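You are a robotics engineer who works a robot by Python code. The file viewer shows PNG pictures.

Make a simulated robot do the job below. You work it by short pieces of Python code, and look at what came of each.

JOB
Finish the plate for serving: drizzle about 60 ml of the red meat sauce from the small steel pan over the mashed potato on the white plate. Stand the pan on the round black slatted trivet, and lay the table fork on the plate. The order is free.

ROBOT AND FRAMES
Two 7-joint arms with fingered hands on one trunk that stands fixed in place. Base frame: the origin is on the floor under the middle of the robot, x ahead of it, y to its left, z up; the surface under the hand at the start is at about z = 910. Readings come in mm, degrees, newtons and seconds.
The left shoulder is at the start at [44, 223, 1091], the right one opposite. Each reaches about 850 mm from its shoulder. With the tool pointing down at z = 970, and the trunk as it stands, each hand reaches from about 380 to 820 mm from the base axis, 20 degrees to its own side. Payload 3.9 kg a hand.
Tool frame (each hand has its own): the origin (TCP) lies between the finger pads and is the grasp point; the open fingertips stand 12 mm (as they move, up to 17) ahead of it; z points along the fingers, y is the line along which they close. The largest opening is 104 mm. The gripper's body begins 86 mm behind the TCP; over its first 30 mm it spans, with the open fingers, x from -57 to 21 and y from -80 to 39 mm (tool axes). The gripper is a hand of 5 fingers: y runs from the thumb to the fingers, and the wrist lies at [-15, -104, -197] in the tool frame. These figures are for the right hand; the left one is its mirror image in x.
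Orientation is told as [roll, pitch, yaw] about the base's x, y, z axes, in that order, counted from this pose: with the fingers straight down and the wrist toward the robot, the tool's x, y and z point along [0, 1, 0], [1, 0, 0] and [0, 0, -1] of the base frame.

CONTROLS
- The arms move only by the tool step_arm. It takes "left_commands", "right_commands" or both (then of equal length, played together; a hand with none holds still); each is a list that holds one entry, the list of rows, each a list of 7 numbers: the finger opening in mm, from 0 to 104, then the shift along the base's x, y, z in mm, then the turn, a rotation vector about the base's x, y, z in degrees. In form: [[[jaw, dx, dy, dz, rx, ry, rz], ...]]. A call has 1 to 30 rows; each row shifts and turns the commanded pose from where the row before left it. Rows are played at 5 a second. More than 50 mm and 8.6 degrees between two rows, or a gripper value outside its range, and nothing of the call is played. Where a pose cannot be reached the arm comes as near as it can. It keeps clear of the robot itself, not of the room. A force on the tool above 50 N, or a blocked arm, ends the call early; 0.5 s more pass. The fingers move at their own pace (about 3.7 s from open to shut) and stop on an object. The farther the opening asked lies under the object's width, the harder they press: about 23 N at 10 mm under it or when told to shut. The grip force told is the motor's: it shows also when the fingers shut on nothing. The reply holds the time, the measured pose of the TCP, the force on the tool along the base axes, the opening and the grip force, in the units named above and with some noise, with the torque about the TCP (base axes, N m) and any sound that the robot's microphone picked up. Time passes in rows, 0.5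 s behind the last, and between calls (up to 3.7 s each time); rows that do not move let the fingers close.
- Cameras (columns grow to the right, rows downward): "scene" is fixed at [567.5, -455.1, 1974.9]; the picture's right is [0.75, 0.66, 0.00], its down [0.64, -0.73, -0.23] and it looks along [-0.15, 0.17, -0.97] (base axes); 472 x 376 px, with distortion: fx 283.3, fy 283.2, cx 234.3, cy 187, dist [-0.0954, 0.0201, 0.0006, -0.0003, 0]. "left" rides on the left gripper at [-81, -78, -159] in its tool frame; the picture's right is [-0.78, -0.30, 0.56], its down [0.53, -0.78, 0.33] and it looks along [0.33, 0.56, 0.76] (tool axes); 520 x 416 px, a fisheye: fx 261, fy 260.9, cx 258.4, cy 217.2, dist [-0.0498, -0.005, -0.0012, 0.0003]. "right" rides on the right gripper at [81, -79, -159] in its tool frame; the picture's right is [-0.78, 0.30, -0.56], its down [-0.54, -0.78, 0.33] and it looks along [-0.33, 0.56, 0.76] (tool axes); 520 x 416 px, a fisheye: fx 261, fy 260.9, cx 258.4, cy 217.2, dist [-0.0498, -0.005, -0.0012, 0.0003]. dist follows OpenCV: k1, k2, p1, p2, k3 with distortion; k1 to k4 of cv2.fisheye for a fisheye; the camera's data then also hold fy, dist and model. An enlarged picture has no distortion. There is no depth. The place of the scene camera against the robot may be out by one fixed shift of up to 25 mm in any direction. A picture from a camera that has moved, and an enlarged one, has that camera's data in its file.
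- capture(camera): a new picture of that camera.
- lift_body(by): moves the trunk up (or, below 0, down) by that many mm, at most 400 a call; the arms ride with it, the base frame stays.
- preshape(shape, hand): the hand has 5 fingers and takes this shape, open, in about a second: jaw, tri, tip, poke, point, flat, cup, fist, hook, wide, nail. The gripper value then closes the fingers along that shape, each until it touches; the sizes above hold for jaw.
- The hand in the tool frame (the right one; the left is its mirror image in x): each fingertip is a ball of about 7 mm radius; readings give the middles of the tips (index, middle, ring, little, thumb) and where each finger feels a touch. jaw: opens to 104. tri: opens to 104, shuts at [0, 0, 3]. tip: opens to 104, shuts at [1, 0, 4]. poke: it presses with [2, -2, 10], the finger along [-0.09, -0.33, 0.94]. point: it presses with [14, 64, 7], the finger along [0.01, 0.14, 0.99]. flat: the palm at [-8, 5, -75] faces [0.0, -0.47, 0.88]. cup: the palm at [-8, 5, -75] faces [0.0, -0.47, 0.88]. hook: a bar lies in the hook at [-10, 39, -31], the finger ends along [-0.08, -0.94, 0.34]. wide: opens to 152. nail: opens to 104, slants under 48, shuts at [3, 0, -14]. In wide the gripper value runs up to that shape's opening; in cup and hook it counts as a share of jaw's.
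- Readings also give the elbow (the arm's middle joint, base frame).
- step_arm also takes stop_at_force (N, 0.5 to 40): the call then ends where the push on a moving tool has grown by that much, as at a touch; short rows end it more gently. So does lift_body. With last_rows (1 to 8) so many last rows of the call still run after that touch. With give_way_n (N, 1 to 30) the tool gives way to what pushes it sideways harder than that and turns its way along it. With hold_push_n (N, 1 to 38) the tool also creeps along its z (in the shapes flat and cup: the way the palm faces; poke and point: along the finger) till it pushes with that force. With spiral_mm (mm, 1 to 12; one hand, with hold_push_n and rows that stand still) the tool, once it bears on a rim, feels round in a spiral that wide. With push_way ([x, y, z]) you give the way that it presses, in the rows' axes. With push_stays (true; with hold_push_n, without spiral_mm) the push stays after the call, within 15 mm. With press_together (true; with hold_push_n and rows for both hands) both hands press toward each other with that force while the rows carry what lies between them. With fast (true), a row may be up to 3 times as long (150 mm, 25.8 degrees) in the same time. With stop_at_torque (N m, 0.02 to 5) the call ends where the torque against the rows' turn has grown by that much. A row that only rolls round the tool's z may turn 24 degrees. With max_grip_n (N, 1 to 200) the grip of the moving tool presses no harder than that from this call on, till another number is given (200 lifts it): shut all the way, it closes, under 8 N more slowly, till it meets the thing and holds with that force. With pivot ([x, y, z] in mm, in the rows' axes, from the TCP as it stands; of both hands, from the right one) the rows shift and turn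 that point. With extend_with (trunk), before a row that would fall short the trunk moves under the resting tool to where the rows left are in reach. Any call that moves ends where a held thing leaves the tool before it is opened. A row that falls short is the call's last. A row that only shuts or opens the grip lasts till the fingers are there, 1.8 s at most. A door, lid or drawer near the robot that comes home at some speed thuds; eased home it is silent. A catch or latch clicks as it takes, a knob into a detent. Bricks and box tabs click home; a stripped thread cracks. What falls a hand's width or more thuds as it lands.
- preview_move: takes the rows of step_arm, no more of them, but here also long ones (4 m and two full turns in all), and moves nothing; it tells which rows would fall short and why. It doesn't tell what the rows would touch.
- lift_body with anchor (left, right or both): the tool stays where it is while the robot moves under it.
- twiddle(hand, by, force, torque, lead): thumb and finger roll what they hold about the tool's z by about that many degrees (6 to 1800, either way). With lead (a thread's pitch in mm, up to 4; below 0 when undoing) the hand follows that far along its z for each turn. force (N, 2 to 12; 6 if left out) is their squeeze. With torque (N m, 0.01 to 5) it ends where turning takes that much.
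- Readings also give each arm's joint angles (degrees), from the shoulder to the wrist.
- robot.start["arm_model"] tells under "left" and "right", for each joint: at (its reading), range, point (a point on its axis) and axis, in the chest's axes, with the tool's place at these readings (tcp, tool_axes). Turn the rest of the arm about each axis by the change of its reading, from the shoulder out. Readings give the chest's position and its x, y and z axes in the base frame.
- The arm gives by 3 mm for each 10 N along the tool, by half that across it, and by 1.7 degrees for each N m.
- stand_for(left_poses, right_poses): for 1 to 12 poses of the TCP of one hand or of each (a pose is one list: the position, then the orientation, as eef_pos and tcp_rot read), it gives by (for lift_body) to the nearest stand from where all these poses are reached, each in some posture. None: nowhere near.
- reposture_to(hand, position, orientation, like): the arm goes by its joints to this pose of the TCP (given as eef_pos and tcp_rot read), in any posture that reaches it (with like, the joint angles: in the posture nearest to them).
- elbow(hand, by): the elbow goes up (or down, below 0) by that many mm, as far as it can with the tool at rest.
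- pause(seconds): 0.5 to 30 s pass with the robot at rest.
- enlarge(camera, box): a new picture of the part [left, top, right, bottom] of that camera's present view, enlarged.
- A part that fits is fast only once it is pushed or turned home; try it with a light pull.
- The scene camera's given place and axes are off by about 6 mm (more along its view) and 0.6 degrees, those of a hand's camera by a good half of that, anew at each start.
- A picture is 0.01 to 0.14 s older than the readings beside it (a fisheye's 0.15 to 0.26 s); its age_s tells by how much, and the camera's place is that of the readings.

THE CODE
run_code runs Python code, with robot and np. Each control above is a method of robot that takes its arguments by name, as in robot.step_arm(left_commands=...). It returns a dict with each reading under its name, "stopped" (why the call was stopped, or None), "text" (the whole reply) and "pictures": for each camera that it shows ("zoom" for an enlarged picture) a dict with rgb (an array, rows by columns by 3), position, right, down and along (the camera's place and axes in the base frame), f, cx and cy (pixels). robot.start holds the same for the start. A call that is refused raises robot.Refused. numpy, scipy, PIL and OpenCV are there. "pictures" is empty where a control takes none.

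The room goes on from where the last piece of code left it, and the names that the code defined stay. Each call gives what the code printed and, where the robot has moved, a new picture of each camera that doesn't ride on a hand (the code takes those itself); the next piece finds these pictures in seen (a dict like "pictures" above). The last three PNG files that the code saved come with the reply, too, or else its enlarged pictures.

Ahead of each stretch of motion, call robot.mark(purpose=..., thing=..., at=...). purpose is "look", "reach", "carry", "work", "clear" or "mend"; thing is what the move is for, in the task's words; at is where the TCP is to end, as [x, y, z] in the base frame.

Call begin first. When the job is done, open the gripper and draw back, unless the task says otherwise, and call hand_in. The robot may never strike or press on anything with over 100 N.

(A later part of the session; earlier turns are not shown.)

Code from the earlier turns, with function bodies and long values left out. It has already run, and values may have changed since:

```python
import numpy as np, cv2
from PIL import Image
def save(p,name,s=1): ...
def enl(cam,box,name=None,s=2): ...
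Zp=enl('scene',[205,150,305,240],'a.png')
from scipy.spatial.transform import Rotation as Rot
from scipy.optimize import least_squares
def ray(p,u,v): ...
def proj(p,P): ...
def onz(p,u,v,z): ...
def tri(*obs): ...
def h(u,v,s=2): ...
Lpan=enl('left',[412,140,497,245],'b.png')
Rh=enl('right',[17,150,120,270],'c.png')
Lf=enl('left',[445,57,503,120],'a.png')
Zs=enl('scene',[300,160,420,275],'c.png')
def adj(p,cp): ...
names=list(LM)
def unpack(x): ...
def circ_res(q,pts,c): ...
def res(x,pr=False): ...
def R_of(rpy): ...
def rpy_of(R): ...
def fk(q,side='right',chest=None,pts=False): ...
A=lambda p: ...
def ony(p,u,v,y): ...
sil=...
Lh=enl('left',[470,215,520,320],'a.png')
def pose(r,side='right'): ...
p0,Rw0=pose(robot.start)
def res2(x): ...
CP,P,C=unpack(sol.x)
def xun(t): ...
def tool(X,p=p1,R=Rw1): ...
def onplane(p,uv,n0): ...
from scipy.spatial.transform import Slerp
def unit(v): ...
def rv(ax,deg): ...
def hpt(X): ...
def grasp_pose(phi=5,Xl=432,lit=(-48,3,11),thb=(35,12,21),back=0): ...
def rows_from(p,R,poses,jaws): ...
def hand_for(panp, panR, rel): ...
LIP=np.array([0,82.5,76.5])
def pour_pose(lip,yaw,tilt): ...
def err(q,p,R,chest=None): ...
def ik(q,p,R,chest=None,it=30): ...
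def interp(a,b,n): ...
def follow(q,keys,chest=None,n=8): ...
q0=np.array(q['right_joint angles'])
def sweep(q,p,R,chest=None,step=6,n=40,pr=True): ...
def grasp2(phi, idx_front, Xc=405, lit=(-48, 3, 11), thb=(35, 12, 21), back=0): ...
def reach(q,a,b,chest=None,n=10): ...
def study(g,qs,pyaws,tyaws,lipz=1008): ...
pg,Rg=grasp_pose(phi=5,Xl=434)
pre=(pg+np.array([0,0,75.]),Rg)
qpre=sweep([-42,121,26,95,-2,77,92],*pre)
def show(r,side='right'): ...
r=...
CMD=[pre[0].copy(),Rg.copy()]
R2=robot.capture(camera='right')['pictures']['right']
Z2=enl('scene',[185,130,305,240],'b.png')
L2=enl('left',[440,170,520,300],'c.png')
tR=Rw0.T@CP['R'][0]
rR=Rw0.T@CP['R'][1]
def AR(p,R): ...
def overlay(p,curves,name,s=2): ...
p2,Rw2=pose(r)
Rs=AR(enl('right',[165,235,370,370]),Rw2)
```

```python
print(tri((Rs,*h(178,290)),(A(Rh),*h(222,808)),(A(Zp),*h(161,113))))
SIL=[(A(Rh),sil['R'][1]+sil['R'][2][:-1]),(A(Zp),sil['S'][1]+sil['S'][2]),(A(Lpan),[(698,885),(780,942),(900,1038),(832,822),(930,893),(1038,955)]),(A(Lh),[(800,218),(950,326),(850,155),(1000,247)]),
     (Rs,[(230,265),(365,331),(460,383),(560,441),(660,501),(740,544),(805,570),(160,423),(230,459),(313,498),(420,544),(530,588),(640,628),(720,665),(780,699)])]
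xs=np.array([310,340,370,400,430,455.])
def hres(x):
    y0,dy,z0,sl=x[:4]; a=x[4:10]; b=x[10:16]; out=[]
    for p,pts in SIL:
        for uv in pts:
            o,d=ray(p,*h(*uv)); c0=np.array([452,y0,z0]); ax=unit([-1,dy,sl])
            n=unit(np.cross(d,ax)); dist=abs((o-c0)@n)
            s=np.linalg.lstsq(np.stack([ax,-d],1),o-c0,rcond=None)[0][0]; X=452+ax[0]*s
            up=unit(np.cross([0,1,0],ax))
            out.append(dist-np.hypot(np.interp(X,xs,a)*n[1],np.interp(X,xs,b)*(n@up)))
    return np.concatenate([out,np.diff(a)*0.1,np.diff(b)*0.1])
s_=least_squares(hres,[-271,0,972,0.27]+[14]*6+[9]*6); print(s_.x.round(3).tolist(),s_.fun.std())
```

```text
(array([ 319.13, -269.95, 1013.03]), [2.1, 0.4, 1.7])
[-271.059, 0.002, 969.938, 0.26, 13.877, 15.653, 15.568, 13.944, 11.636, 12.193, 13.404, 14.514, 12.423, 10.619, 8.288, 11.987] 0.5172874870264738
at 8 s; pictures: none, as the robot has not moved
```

```python
hd=unit([-1,0,0.263]); hm=unit([-0.263,0,-1])
def hpt(X): return np.array([X,-271.0,970.3+0.263*(452-X)])
JAW=[104.]
def go(poses,jaws=None,pr=True,**kw):
    if jaws is None: jaws=JAW[0]
    if np.isscalar(jaws): jaws=[jaws]*len(poses)
    rows=rows_from(CMD[0],CMD[1],poses,jaws)
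    r=robot.step_arm(right_commands=[rows],**kw)
    JAW[0]=jaws[-1]
    if r['stopped']: CMD[:]=list(pose(r))
    else: CMD[:]=[poses[-1][0].copy(),poses[-1][1].copy()]
    if pr: show(r); print('  cmd',CMD[0],rpy_of(CMD[1]))
    return r
def ease(a,b,n):
    s=Slerp([0,1],Rot.from_matrix([a[1],b[1]])); ts=np.linspace(0,1,n+1)[1:]; ts=np.clip(0.5*ts+0.5*(3*ts**2-2*ts**3),0,1)
    return [(a[0]+(b[0]-a[0])*t,s(t).as_matrix()) for t in ts]
pg,Rg=grasp_pose(phi=5,Xl=438,lit=(-48,3,10),thb=(35,12,22.5))
print(pg,rpy_of(Rg))
robot.mark(purpose='reach',thing='small steel pan',at=[float(x) for x in pg])
r=go(ease(CMD,(pg+[0,0,8],Rg),6),88)
print(xun(np.array(r['right_fingertips'])))
Rs=AR(enl('right',[165,135,390,330],'a.png'),pose(r)[1])
L2=enl('left',[470,215,520,300],'c.png'); L2['cam']='L'
```

```text
[ 367.84 -252.9   938.53] [ 25.88 -23.24  85.09]
t 10.3 stopped None
  right_eef_pos [368.8, -252.5, 946.6]
  right_tcp_rot [26.0, -23.1, 85.2]
  right_contact_force [-0.8, 0.6, 0.5]
  right_ft_torque [0.02, 0.04, 0.03]
  right_gripper_width 33.9
  right_gripper_force 0.0
  right_shape hook
  right_fingertips [[8.5, 24.8, -20.9], [-11.1, 28.0, -14.4], [-28.0, 22.0, -19.6], [-45.3, 13.7, -34.6], [49.1, 48.4, -42.0]]
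  right_joint angles [-44.0, 119.6, 30.1, 95.0, -4.3, 77.3, 94.8]
  right_elbow [186.1, -504.1, 1184.8]
  right joints allow a turn about the tool's z of [80.0, -300.0]
  trunk travel left (down, up) [-211.0, 180.0]
  chest position [6.0, -2.3, 1094.2]
  chest axes [[0.993, 0.0002, -0.1185], [0.0, 1.0, 0.0019], [0.1185, -0.0018, 0.993]]
  cmd [ 367.84 -252.9   946.53] [ 25.88 -23.24  85.09]
[[  8.5   42.94  38.39]
 [-11.1   48.83  42.62]
 [-28.    41.09  40.86]
 [-45.3   26.7   31.54]
 [ 49.1   53.82   8.66]]
at 10 s; pictures: scene, a.png, c.png
```

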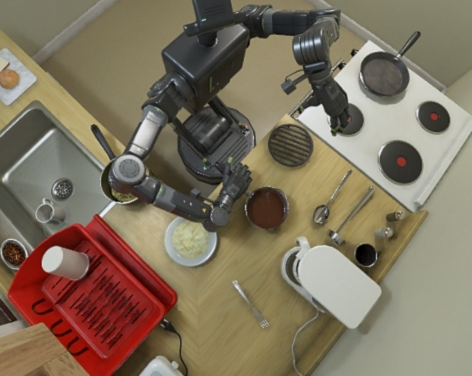

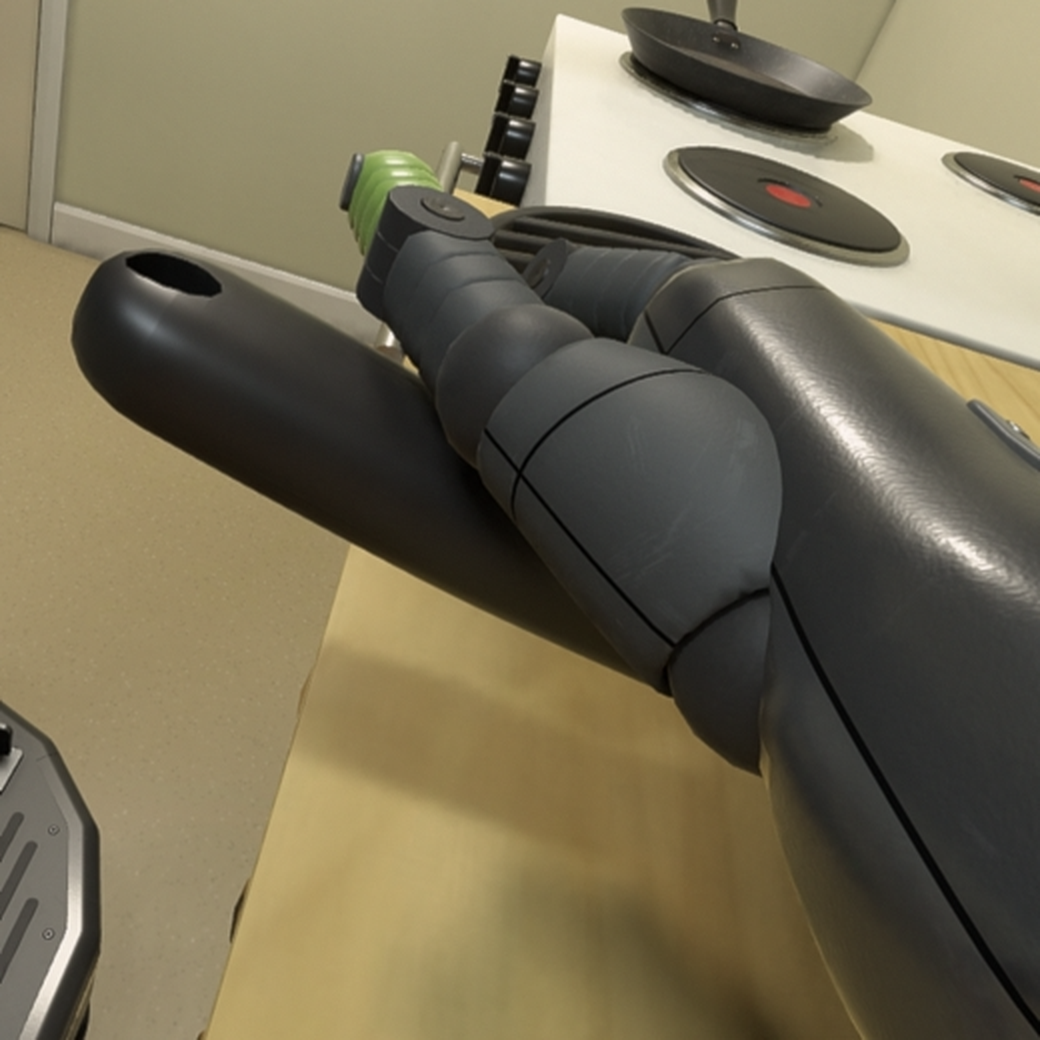

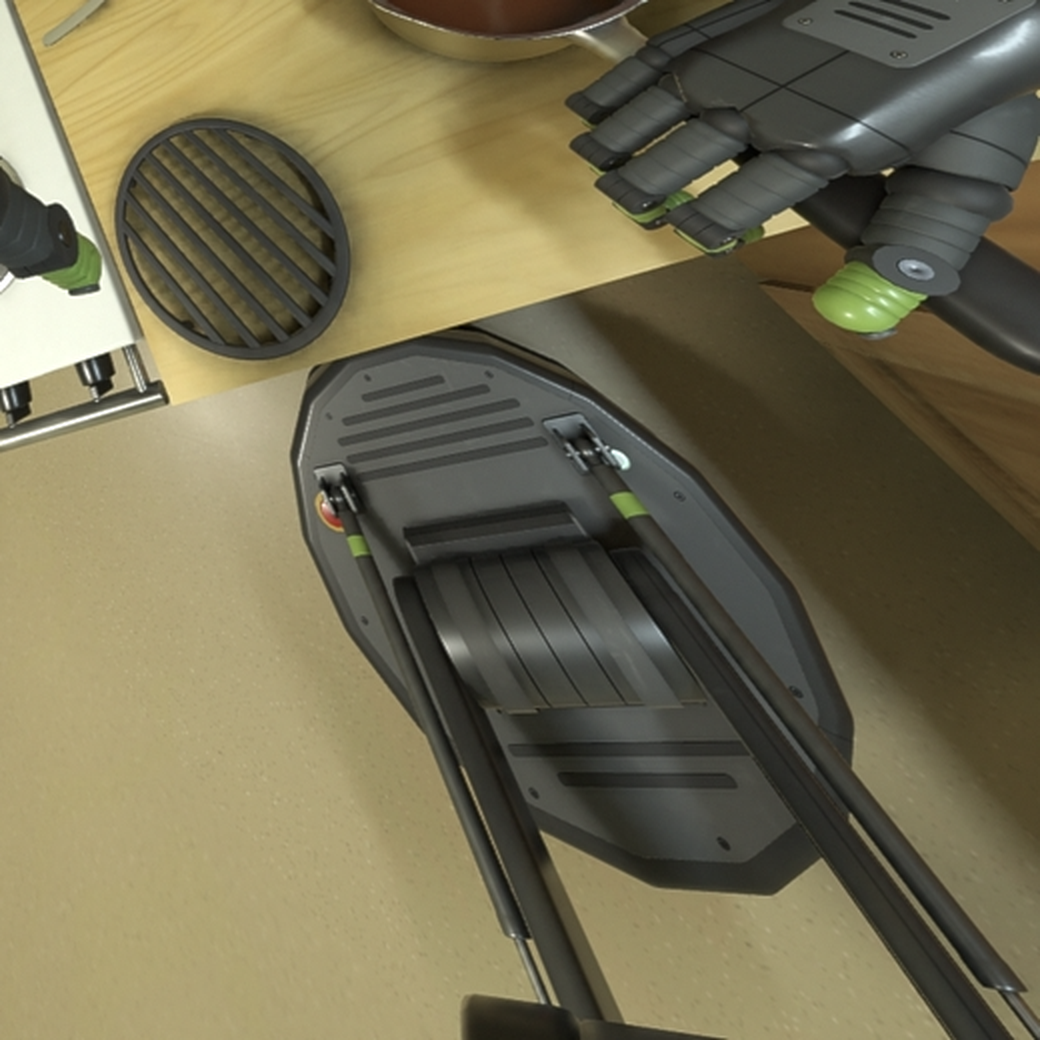

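```python
pg,Rg=grasp_pose(phi=5,Xl=438,lit=(-48,14,8.5),thb=(43,36,25))
print(pg,rpy_of(Rg))
robot.mark(purpose='reach',thing='small steel pan',at=[float(x) for x in pg])
a=interp(CMD,(pg+[0,0,2.5],Rg),4)
a=[(p_+[0,0,dz],R_) for (p_,R_),dz in zip(a,(-2,-2,-1,0))]+[(pg+[0,0,dz],Rg) for dz in (1,-0.5,-2,-3.5,-5)]
r=go(a,88,stop_at_force=2.5)
print(xun(np.array(r['right_fingertips'])))
Rs=AR(enl('right',[165,135,390,330],'a.png'),pose(r)[1])
L2=enl('left',[470,215,520,300],'c.png'); L2['cam']='L'
```

```text
[ 366.84 -270.24  940.41] [ 28.31 -26.13  90.68]
t 12.4 stopped stopped in row 8 (right hand): the force on the tool changed by as much as was asked; the commanded pose now lies on the row's line, as far along as the tool got
  right_eef_pos [367.8, -269.8, 942.6]
  right_tcp_rot [28.4, -26.2, 90.8]
  right_contact_force [0.3, -0.4, 2.0]
  right_ft_torque [-0.02, -0.03, 0.03]
  right_gripper_width 33.9
  right_gripper_force 0.0
  right_shape hook
  right_fingertips [[8.5, 24.8, -20.9], [-11.1, 28.0, -14.4], [-28.0, 22.0, -19.6], [-46.3, 14.3, -34.5], [49.1, 48.4, -42.0]]
  right_touch [None, None, None, [-50.8, 24.0, -64.9], [42.2, 27.8, -44.9]]
  right_joint angles [-50.0, 122.7, 31.8, 87.8, -2.2, 87.4, 89.1]
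  right_elbow [207.4, -490.8, 1178.1]
  right joints allow a turn about the tool's z of [90.0, -60.0]
  trunk travel left (down, up) [-211.0, 180.0]
  chest position [6.0, -2.2, 1094.2]
  chest axes [[0.993, 0.0002, -0.1185], [0.0, 1.0, 0.0017], [0.1185, -0.0017, 0.993]]
  stopped in row 8 (right hand) the force on the tool changed by as much as was asked; the commanded pose now lies on the row's line, as far along as the tool got
  cmd [ 367.8 -269.8  942.6] [ 28.4 -26.2  90.8]
[[  8.5   42.94  38.39]
 [-11.1   48.83  42.62]
 [-28.    41.09  40.86]
 [-46.3   27.28  31.34]
 [ 49.1   53.82   8.66]]
at 12 s; pictures: scene, a.png, c.png
```

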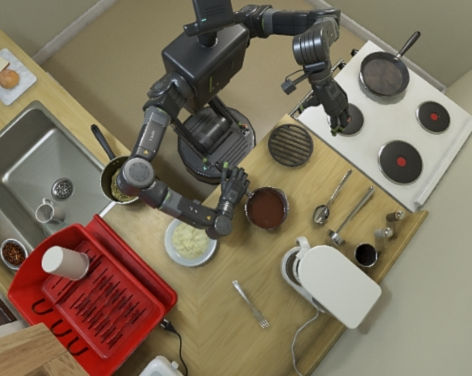

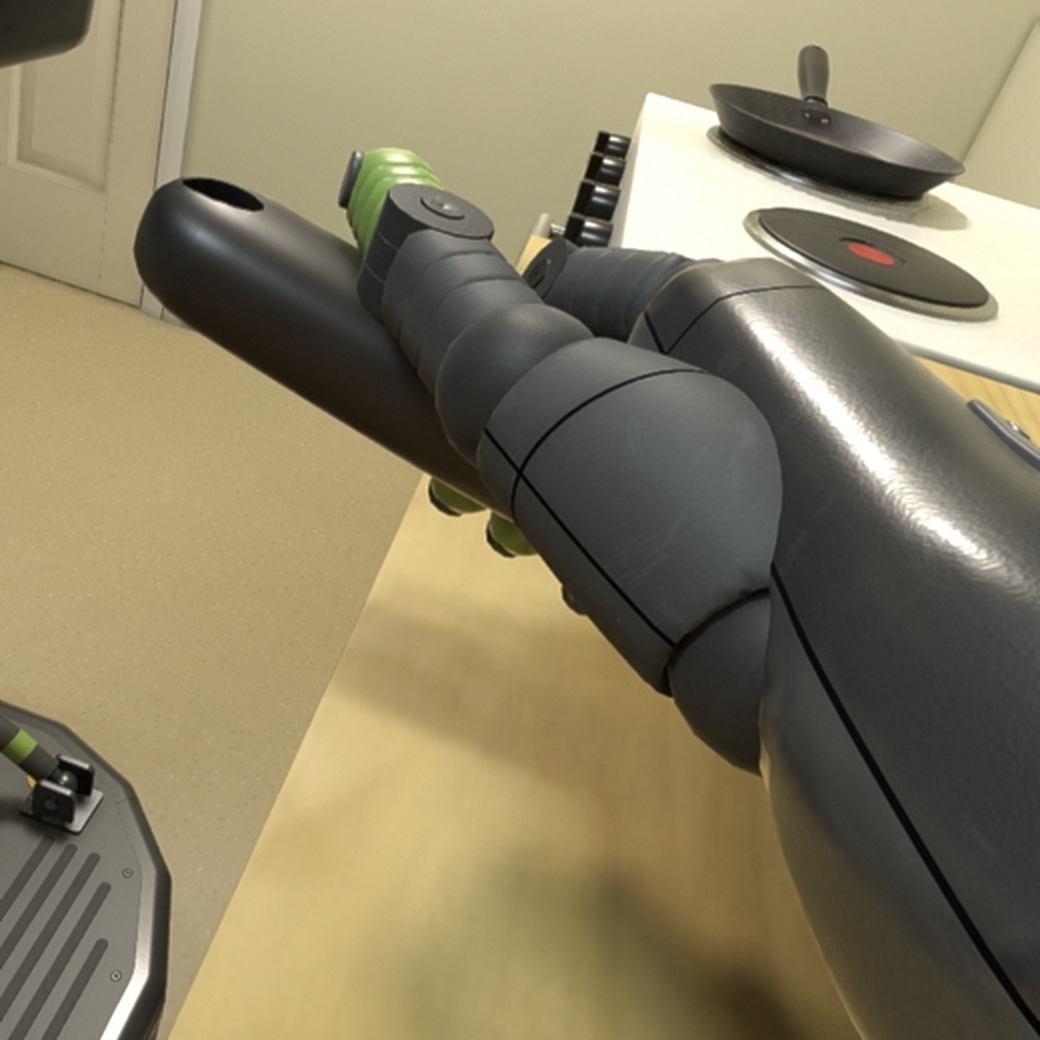

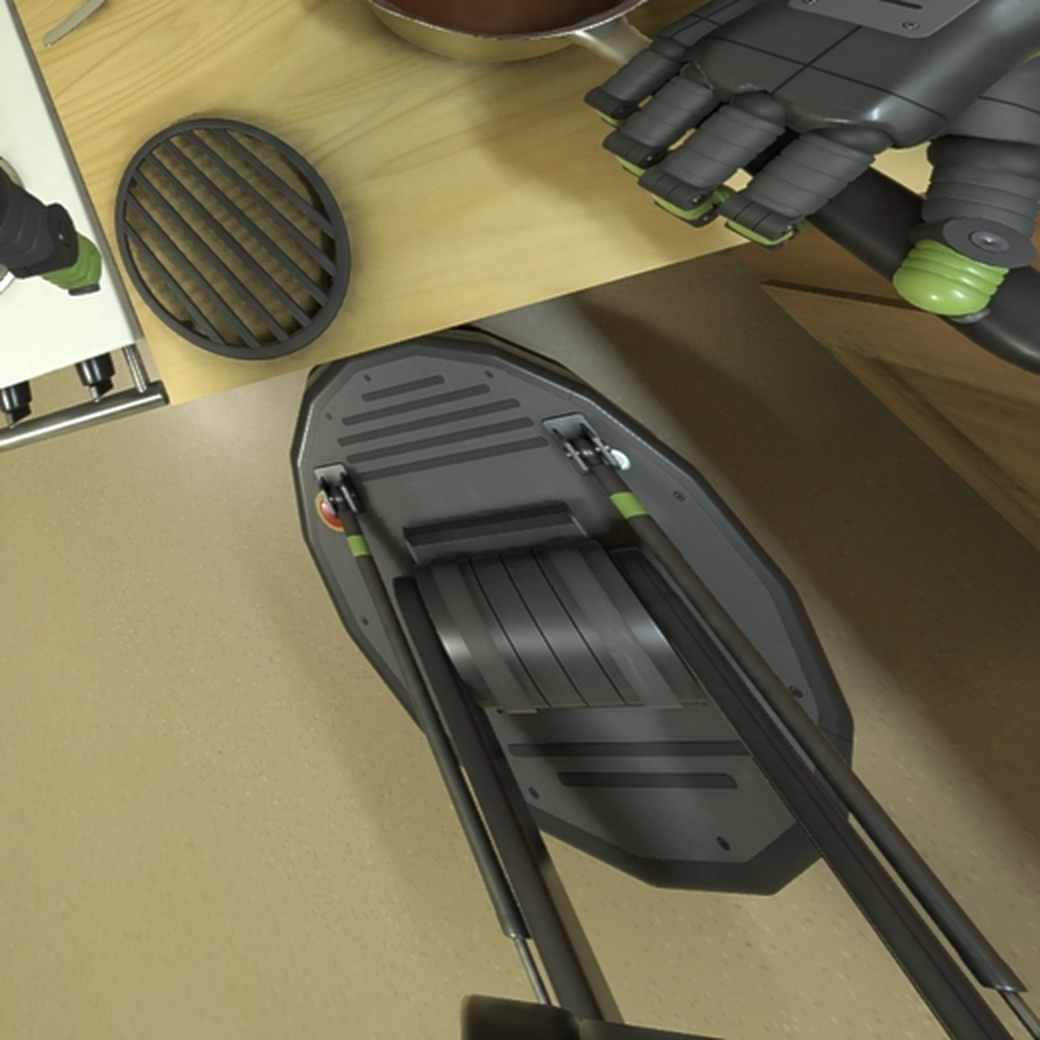

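```python
CMD[:]=[pg+[0,0,0.5],Rg.copy()]
r=go([tuple(CMD)]*4,0)
print(xun(np.array(r['right_fingertips']))); print([None if t is None else xun(np.array(t)) for t in r.get('right_touch',[])])
Rs=AR(enl('right',[165,135,390,330],'a.png'),pose(r)[1])
L2=enl('left',[470,215,520,300],'c.png'); L2['cam']='L'
```

```text
t 14.9 stopped None
  right_eef_pos [366.4, -270.3, 941.3]
  right_tcp_rot [28.9, -26.3, 90.5]
  right_contact_force [-1.1, 0.6, 1.1]
  right_mean force [-0.18, 0.89, 0.66]
  right_ft_torque [0.08, 0.22, -0.01]
  right_gripper_width 13.5
  right_gripper_force 23.2
  right_shape hook
  right_fingertips [[7.0, 6.6, -34.9], [-10.3, 0.1, -45.1], [-27.8, -2.3, -50.2], [-44.7, 7.3, -40.8], [49.1, 49.4, -42.3]]
  right_touch [[7.4, 8.5, -39.2], [-9.3, 3.0, -47.5], [-26.1, 1.9, -53.8], [-49.6, 19.6, -68.2], [38.4, 20.7, -51.4]]
  right_joint angles [-50.2, 122.7, 31.7, 87.9, -2.1, 87.4, 89.2]
  right_elbow [207.4, -490.8, 1178.1]
  right joints allow a turn about the tool's z of [90.0, -60.0]
  trunk travel left (down, up) [-211.0, 180.0]
  chest position [6.2, -2.4, 1094.2]
  chest axes [[0.9929, 0.0002, -0.1187], [0.0, 1.0, 0.0019], [0.1187, -0.0019, 0.9929]]
  cmd [ 366.84 -270.24  940.91] [ 28.31 -26.13  90.68]
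[[  7.    20.3   34.61]
 [-10.3    9.76  28.68]
 [-27.8    5.24  25.31]
 [-44.7   18.14  29.08]
 [ 49.1   54.56   7.93]]
[array([[ 7.4 , 19.95, 29.93]]), array([[-9.3 , 11.19, 25.2 ]]), array([[-26.1 ,   7.25,  20.16]]), array([[-49.6 ,  16.08,  -0.88]]), array([[38.4 , 24.96, 13.42]])]
at 15 s; pictures: scene, a.png, c.png
```

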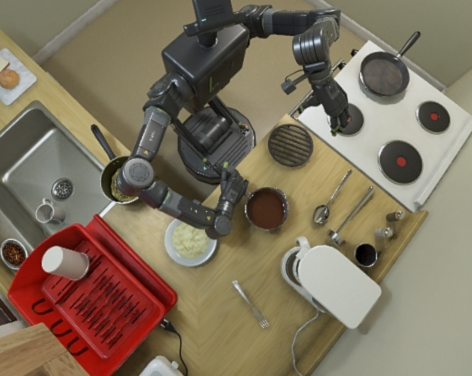

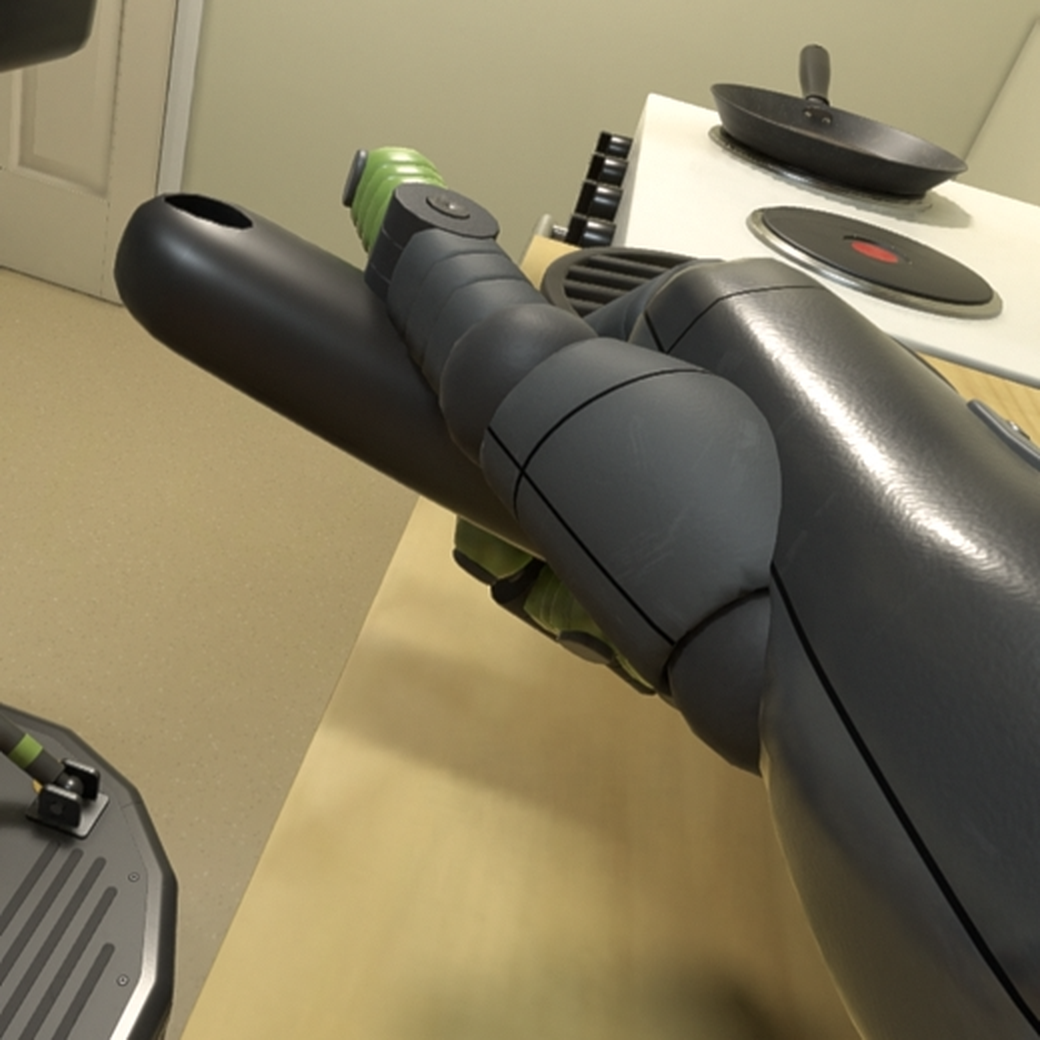

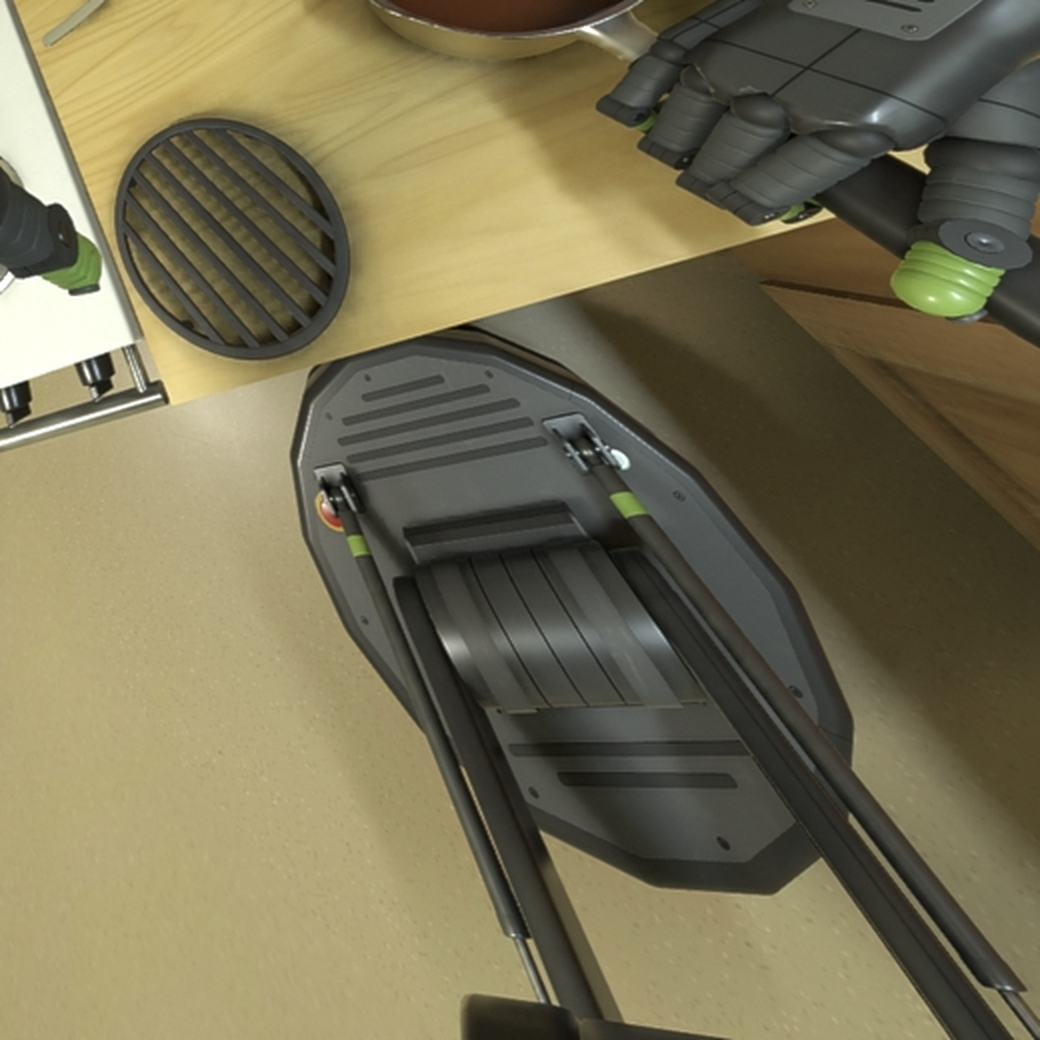

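```python
robot.mark(purpose='carry',thing='small steel pan',at=[225,-560,1015])
def about(ps,piv,Rm,shift=(0,0,0)): return (np.array(piv)+Rm@(ps[0]-piv)+shift,Rm@ps[1])
tgt=about(CMD,hpt(420),rv([0,1,0],-3),(0,0,20))
r=go(ease(CMD,tgt,7)+[tgt]*3,0)
print(xun(np.array(r['right_fingertips']))); print([None if t is None else xun(np.array(t)) for t in r.get('right_touch',[])])
Rs=AR(enl('right',[165,135,390,330],'a.png'),pose(r)[1])
Z3=enl('scene',[225,170,305,235],'b.png'); Z3['cam']='S'
L3=enl('left',[412,140,500,245],'c.png'); L3['cam']='L'
```

```text
t 17.5 stopped None
  right_eef_pos [367.9, -270.3, 960.3]
  right_tcp_rot [25.4, -26.2, 92.0]
  right_contact_force [-0.4, 0.2, -7.4]
  right_mean force [0.03, -0.1, -6.73]
  right_ft_torque [0.08, 1.23, 0.06]
  right_gripper_width 8.5
  right_gripper_force 22.9
  right_shape hook
  right_fingertips [[7.5, -1.5, -40.9], [-9.4, -5.2, -48.3], [-26.8, -6.0, -51.4], [-44.3, 1.0, -45.6], [46.7, 50.6, -44.6]]
  right_touch [[7.1, 3.5, -43.3], [-9.3, -0.6, -50.7], [-26.4, -3.0, -53.2], [-42.6, 5.3, -49.7], [35.3, 14.2, -58.8]]
  right_joint angles [-46.2, 121.5, 31.7, 89.4, -2.9, 86.8, 90.0]
  right_elbow [197.2, -497.6, 1187.0]
  right joints allow a turn about the tool's z of [90.0, -60.0]
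  trunk travel left (down, up) [-211.0, 180.0]
  chest position [6.3, -2.1, 1094.6]
  chest axes [[0.9929, 0.0002, -0.1193], [0.0, 1.0, 0.0023], [0.1193, -0.0023, 0.9929]]
  cmd [ 368.89 -270.24  958.18] [ 24.97 -26.06  92.15]
[[  7.5   10.33  33.14]
 [ -9.4    3.58  28.35]
 [-26.8    1.41  26.  ]
 [-44.3   10.32  27.81]
 [ 46.7   54.54   5.34]]
[array([[ 7.1 , 13.61, 28.67]]), array([[-9.3 ,  6.51, 24.07]]), array([[-26.4 ,   3.21,  23.  ]]), array([[-42.6 ,  12.18,  22.17]]), array([[35.3 , 15.74,  9.96]])]
at 17 s; pictures: scene, a.png, b.png, c.png
```

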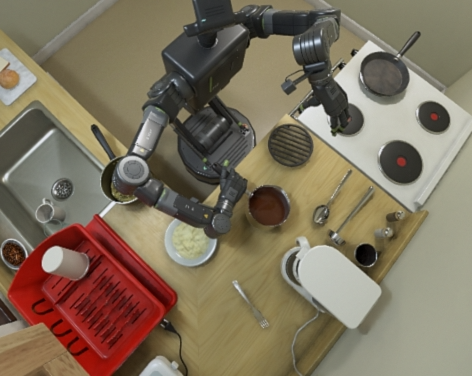

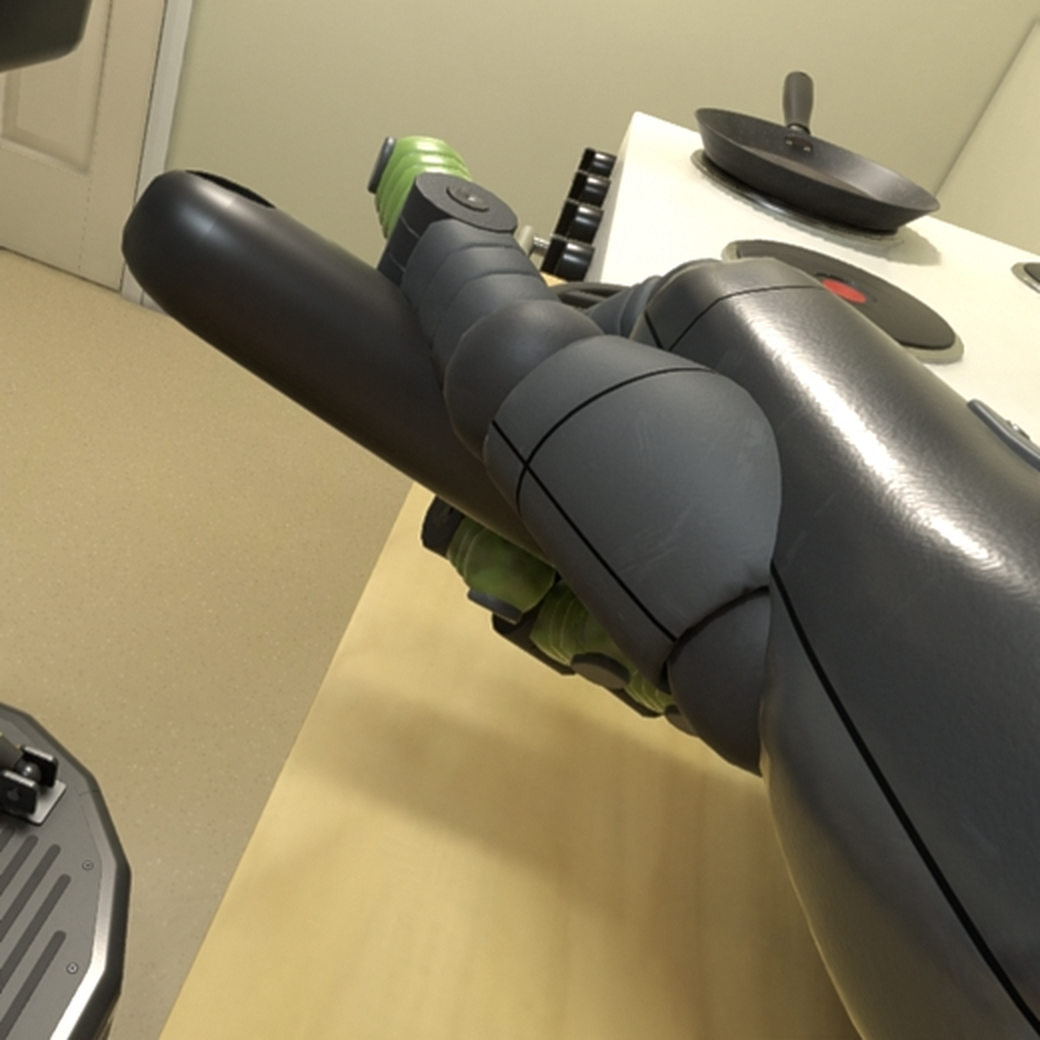

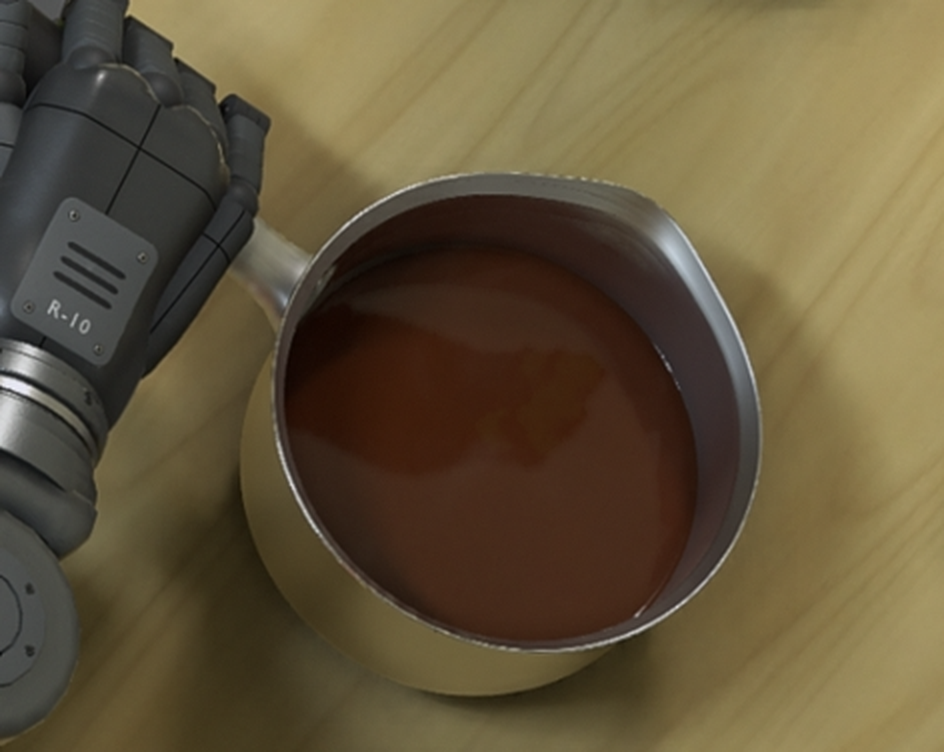

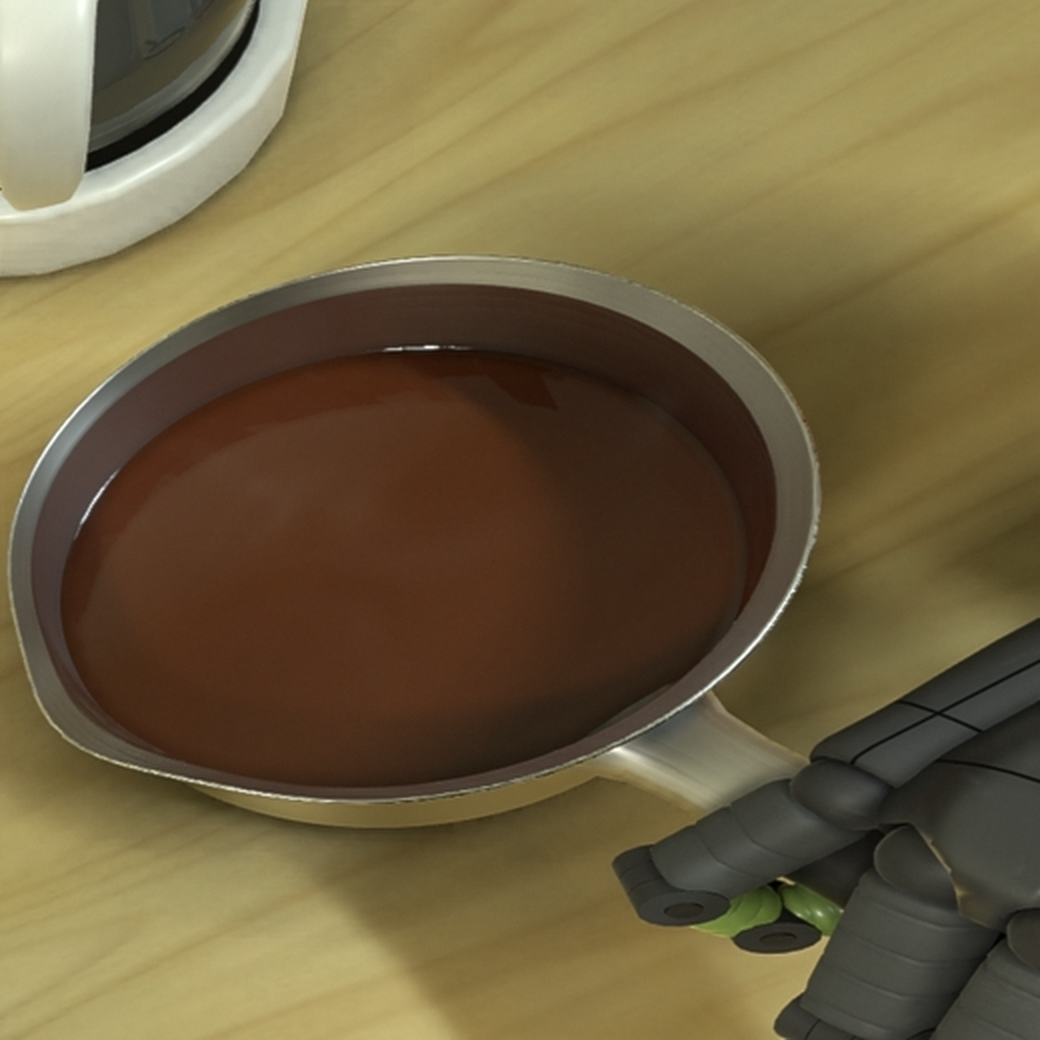

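```python
RR=75.5; HH=76.7
def circ3(q,pts,c,n,rad,s=2):
    out=[]
    for u,v in pts:
        o,d=ray(q,*h(u,v,s)); X=o+d*((c-o)@n)/(d@n); e=unit(X-c); Y=c+e*rad
        m=unit(np.cross(Y-o,np.cross(n,e))); out.append(m@d*np.linalg.norm(Y-o))
    return out
def panR(a): return rv([0,0,1],a[0])@rv([0,1,0],a[1])@rv([1,0,0],-a[2])   # yaw, nose down, tilt to spout
def fitpan(rim,bot,pts,x0,pr=True):
    def f(x):
        Rp_=panR(x[3:]); n=Rp_[:,2]; out=[]
        for q_,pp in rim: out+=circ3(q_,pp,x[:3]+n*HH,n,RR)
        for q_,pp in bot: out+=[0.6*e for e in circ3(q_,pp,x[:3]+n*2.5,n,70.9)]
        for q_,uv,L,w in pts:
            o,d=ray(q_,*h(*uv)); out+=list(w*np.cross(x[:3]+Rp_@L-o,d))
        return np.array(out)
    s=least_squares(f,x0,loss='soft_l1'); Rp_=panR(s.x[3:])
    if pr: print('pan',s.x,'rms',s.fun.std().round(2),'lowest',round(s.x[2]-69*np.hypot(*Rp_[:2,2]),1),'lip',s.x[:3]+Rp_@LIP)
    return s.x
x3=fitpan([(A(Z3),[(272,400),(280,340),(320,252),(380,200),(440,177),(283,470),(320,540),(390,603),(470,640),(550,651),(630,637),(700,587),(750,505),(762,430),(750,355)]),
 (A(L3),[(470,255),(380,261),(280,286),(180,334),(100,392),(40,460),(570,265),(670,297),(760,360),(810,440),(820,500),(800,585),(750,657),(680,713),(580,762),(480,790),(380,802)])],
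 [(A(Z3),[(241,470),(258,550),(310,625),(390,680),(470,696),(550,683)]),(A(L3),[(280,816),(370,828),(460,820),(540,799)])],
 [(A(Z3),(658,203),LIP,0.4),(A(L3),(58,729),LIP,0.4),(AR(Rs,np.zeros((3,3))),(232,188),np.array([-229.3,0,104.5]),0.4)],[548,-271,925,3,0,10])
print(x3[:3]+panR(x3[3:])@[-229.3,0,104.5])
```

```text
pan [ 548.62 -276.86  923.8     5.25    1.63   11.83] rms 0.42 lowest 909.5 lip [ 541.43 -180.68  981.73]
[ 321.32 -276.24 1032.57]
at 17 s; pictures: none, as the robot has not moved
```

```python
def grip(r): print(xun(np.array(r['right_fingertips'])).round(1).tolist()); print([None if t is None else xun(np.array(t))[0].round(1).tolist() for t in r.get('right_touch',[])])
c3=x3[:3]+panR(x3[3:])@[0,0,35]
tgt=about(CMD,c3,rv([0,1,0],-1.5)@rv([1,0.09,0],6),(0,-4,11))
r=go(ease(CMD,tgt,6)+[tgt]*3,0); grip(r)
Rs=AR(enl('right',[165,135,390,330],'a.png'),pose(r)[1])
Z3=enl('scene',[225,170,305,235],'b.png'); Z3['cam']='S'
L3=enl('left',[412,140,500,245],'c.png'); L3['cam']='L'
```

```text
t 19.5 stopped None
  right_eef_pos [368.7, -273.5, 966.8]
  right_tcp_rot [24.4, -31.9, 92.4]
  right_contact_force [0.4, 0.2, -9.4]
  right_mean force [0.05, -0.1, -8.4]
  right_ft_torque [0.08, 1.46, -0.01]
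  right_gripper_width 6.9
  right_gripper_force 22.8
  right_shape hook
  right_fingertips [[7.1, -1.9, -42.4], [-9.8, -6.1, -49.8], [-25.9, -8.1, -53.3], [-43.2, -2.3, -47.7], [46.7, 50.6, -44.6]]
  right_touch [[7.3, 2.0, -44.5], [-8.8, -3.4, -51.5], [-26.5, -4.6, -55.2], [-43.7, 0.1, -51.8], [34.3, 12.2, -60.2]]
  right_joint angles [-48.0, 119.8, 32.9, 87.9, 0.1, 89.6, 86.7]
  right_elbow [197.7, -499.4, 1177.7]
  right joints allow a turn about the tool's z of [100.0, -50.0]
  trunk travel left (down, up) [-211.0, 180.0]
  chest position [6.6, -2.2, 1094.6]
  chest axes [[0.9928, 0.0003, -0.1195], [0.0, 1.0, 0.0024], [0.1195, -0.0024, 0.9928]]
  cmd [ 368.92 -274.34  966.09] [ 23.58 -31.99  92.91]
[[7.1, 9.3, 32.0], [-9.8, 2.1, 27.5], [-25.9, -1.3, 25.3], [-43.2, 6.4, 27.5], [46.7, 54.5, 5.3]]
[[7.3, 11.7, 28.3], [-8.8, 3.7, 24.7], [-26.5, 0.9, 22.0], [-43.7, 6.6, 22.8], [34.3, 13.3, 9.7]]
at 20 s; pictures: scene, a.png, b.png, c.png
```

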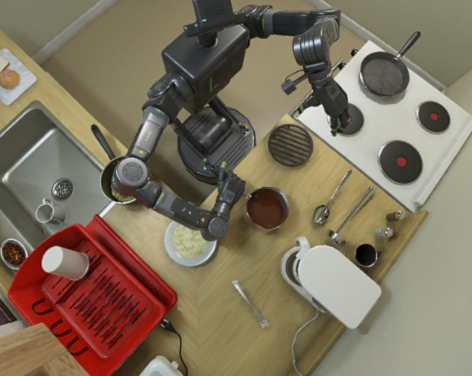

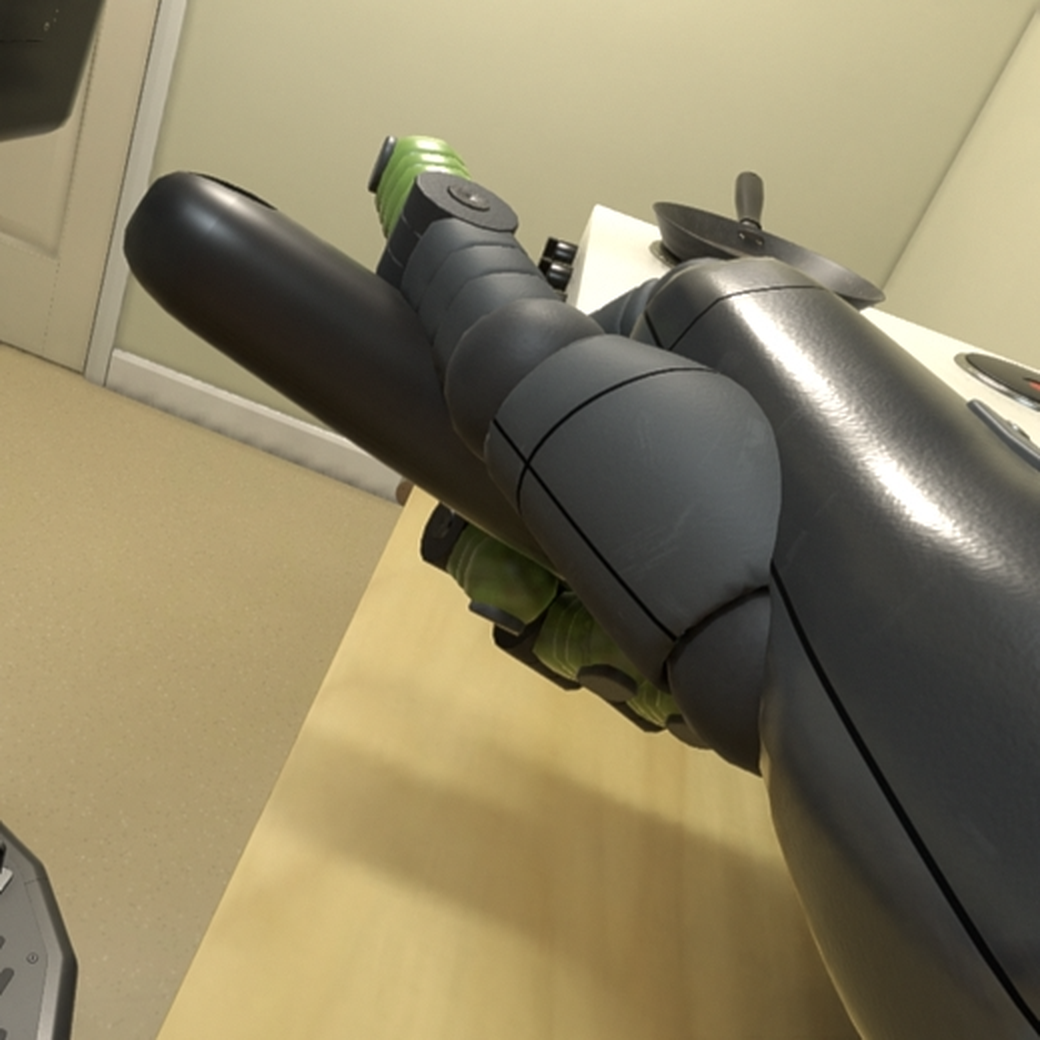

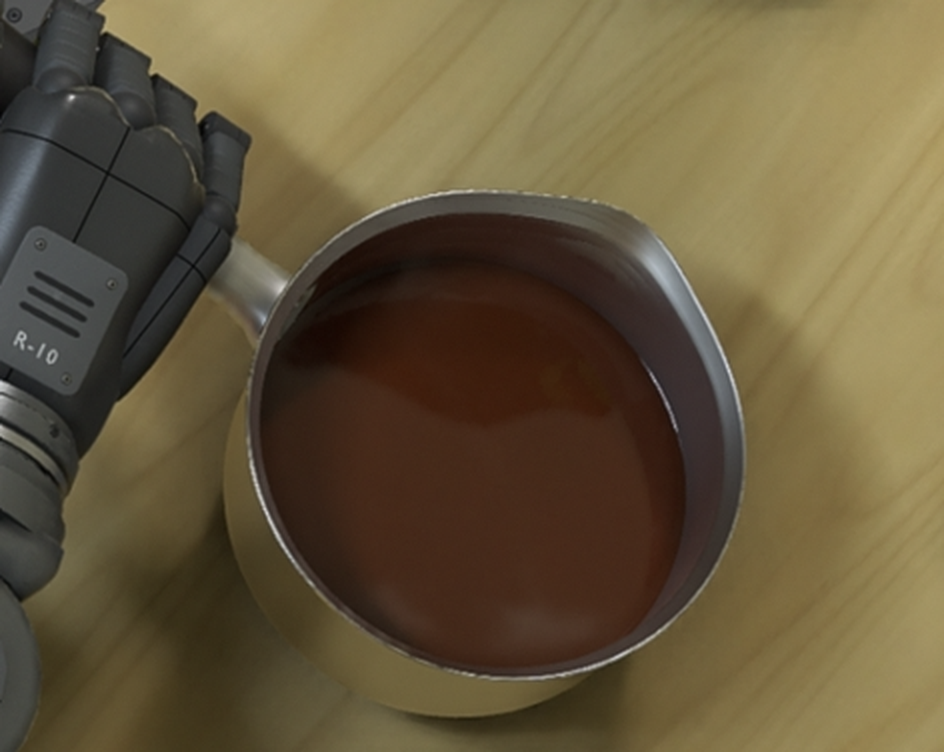

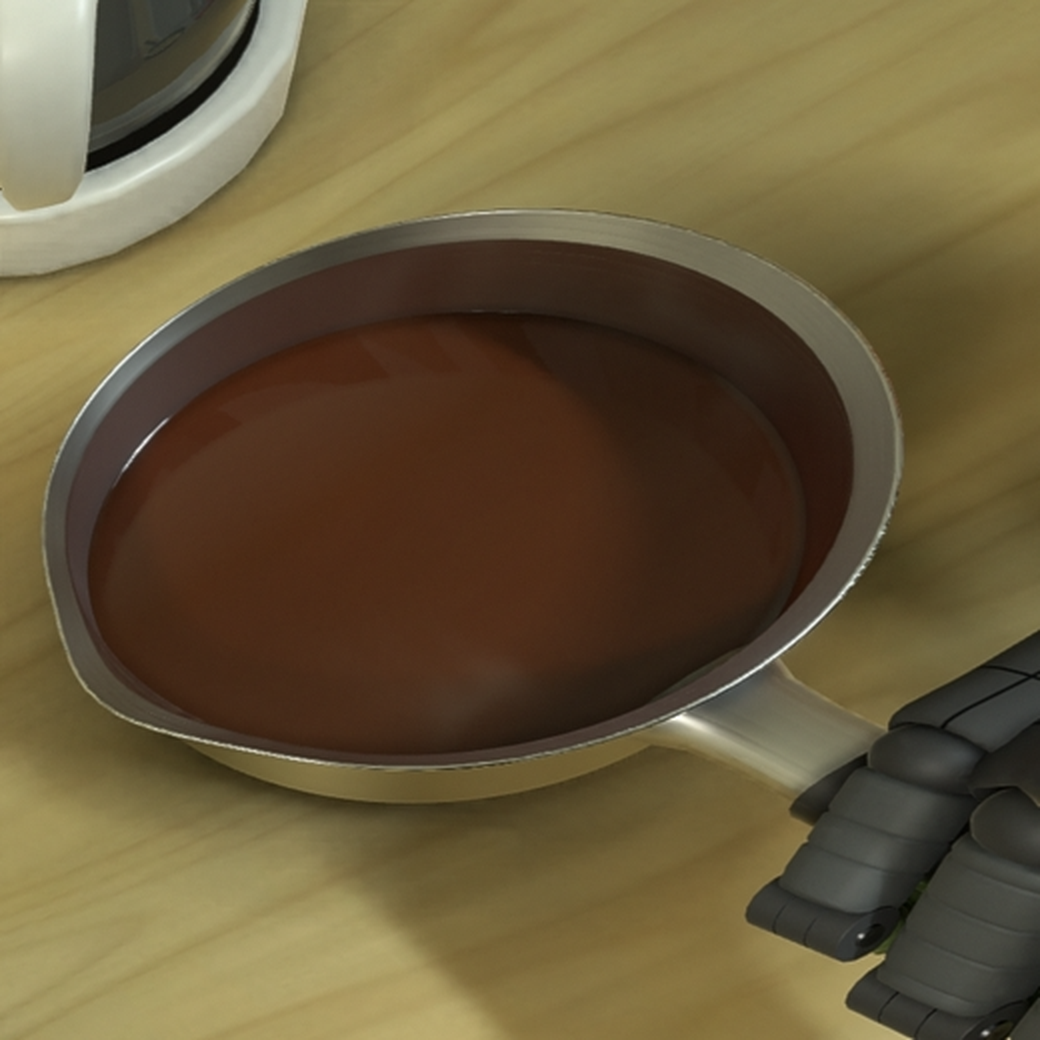

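```python
HOLE=np.array([-229.3,0,104.5])
x4=fitpan([(A(Z3),[(247,430),(256,355),(295,277),(350,227),(420,196),(257,500),(295,572),(360,631),(440,666),(520,679),(610,665),(690,606),(735,525),(745,450),(735,380)]),
 (A(L3),[(530,208),(420,218),(310,247),(200,300),(110,375),(55,468),(640,219),(750,255),(840,315),(890,385),(903,450),(880,540),(830,612),(750,678),(650,726),(540,758),(420,770)])],
 [(A(Z3),[(223,490),(238,565),(290,645),(370,700),(460,718),(540,702)]),(A(L3),[(280,782),(350,797),(430,803),(520,793),(600,768)])],
 [(A(Z3),(642,221),LIP,0.4),(A(L3),(90,692),LIP,0.4),(Rs,(233,189),HOLE,0.4)],x3)
p4,R4=pose(r)
def relof(x,ps): Rp_=panR(x[3:]); return (Rp_.T@(ps[0]-x[:3]),Rp_.T@ps[1])
rel=relof(x4,(p4,R4)); print(rel[0],rpy_of(rel[1]))
```

```text
pan [ 550.11 -285.56  932.08    4.67    0.44    9.73] rms 0.41 lowest 920.4 lip [ 542.9  -191.59  993.54]
[-180.09   20.77   37.39] [ 24.34 -41.64  87.73]
at 20 s; pictures: none, as the robot has not moved
```

```python
r=robot.pause(seconds=5); show(r); grip(r)
c=robot.capture(camera='right'); print(c['text'])
Rs=AR(enl('right',[165,135,390,330],'a.png'),pose(r)[1])
Z3=enl('scene',[225,170,305,235],'b.png'); Z3['cam']='S'
L3=enl('left',[412,140,500,245],'c.png'); L3['cam']='L'
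```

```text
t 24.5 stopped None
  right_eef_pos [368.7, -273.4, 966.8]
  right_tcp_rot [24.4, -31.9, 92.4]
  right_contact_force [0.4, 0.0, -8.1]
  right_mean force [0.05, -0.05, -8.59]
  right_ft_torque [0.07, 1.45, -0.02]
  right_gripper_width 6.5
  right_gripper_force 22.6
  right_shape hook
  right_fingertips [[6.4, -3.4, -43.2], [-9.8, -6.1, -49.8], [-27.2, -8.1, -53.2], [-43.7, -2.0, -48.8], [46.7, 50.6, -44.6]]
  right_touch [[7.3, 2.0, -45.2], [-9.0, -4.1, -53.4], [-27.4, -4.3, -55.9], [-42.8, 0.3, -52.3], [34.7, 12.3, -59.7]]
  right_joint angles [-48.0, 119.8, 32.9, 87.9, 0.1, 89.6, 86.7]
  right_elbow [197.7, -499.4, 1177.7]
  trunk travel left (down, up) [-211.0, 180.0]
  chest position [6.6, -2.2, 1094.6]
  chest axes [[0.9928, 0.0003, -0.1195], [0.0, 1.0, 0.0024], [0.1195, -0.0024, 0.9928]]
[[6.4, 7.6, 32.0], [-9.8, 2.1, 27.5], [-27.2, -1.3, 25.4], [-43.7, 6.2, 26.4], [46.7, 54.5, 5.3]]
[[7.3, 11.4, 27.7], [-9.0, 2.1, 23.3], [-27.4, 0.8, 21.2], [-42.8, 6.5, 22.2], [34.7, 13.6, 10.1]]
taken
at 25 s; pictures: scene, a.png, b.png, c.png
```

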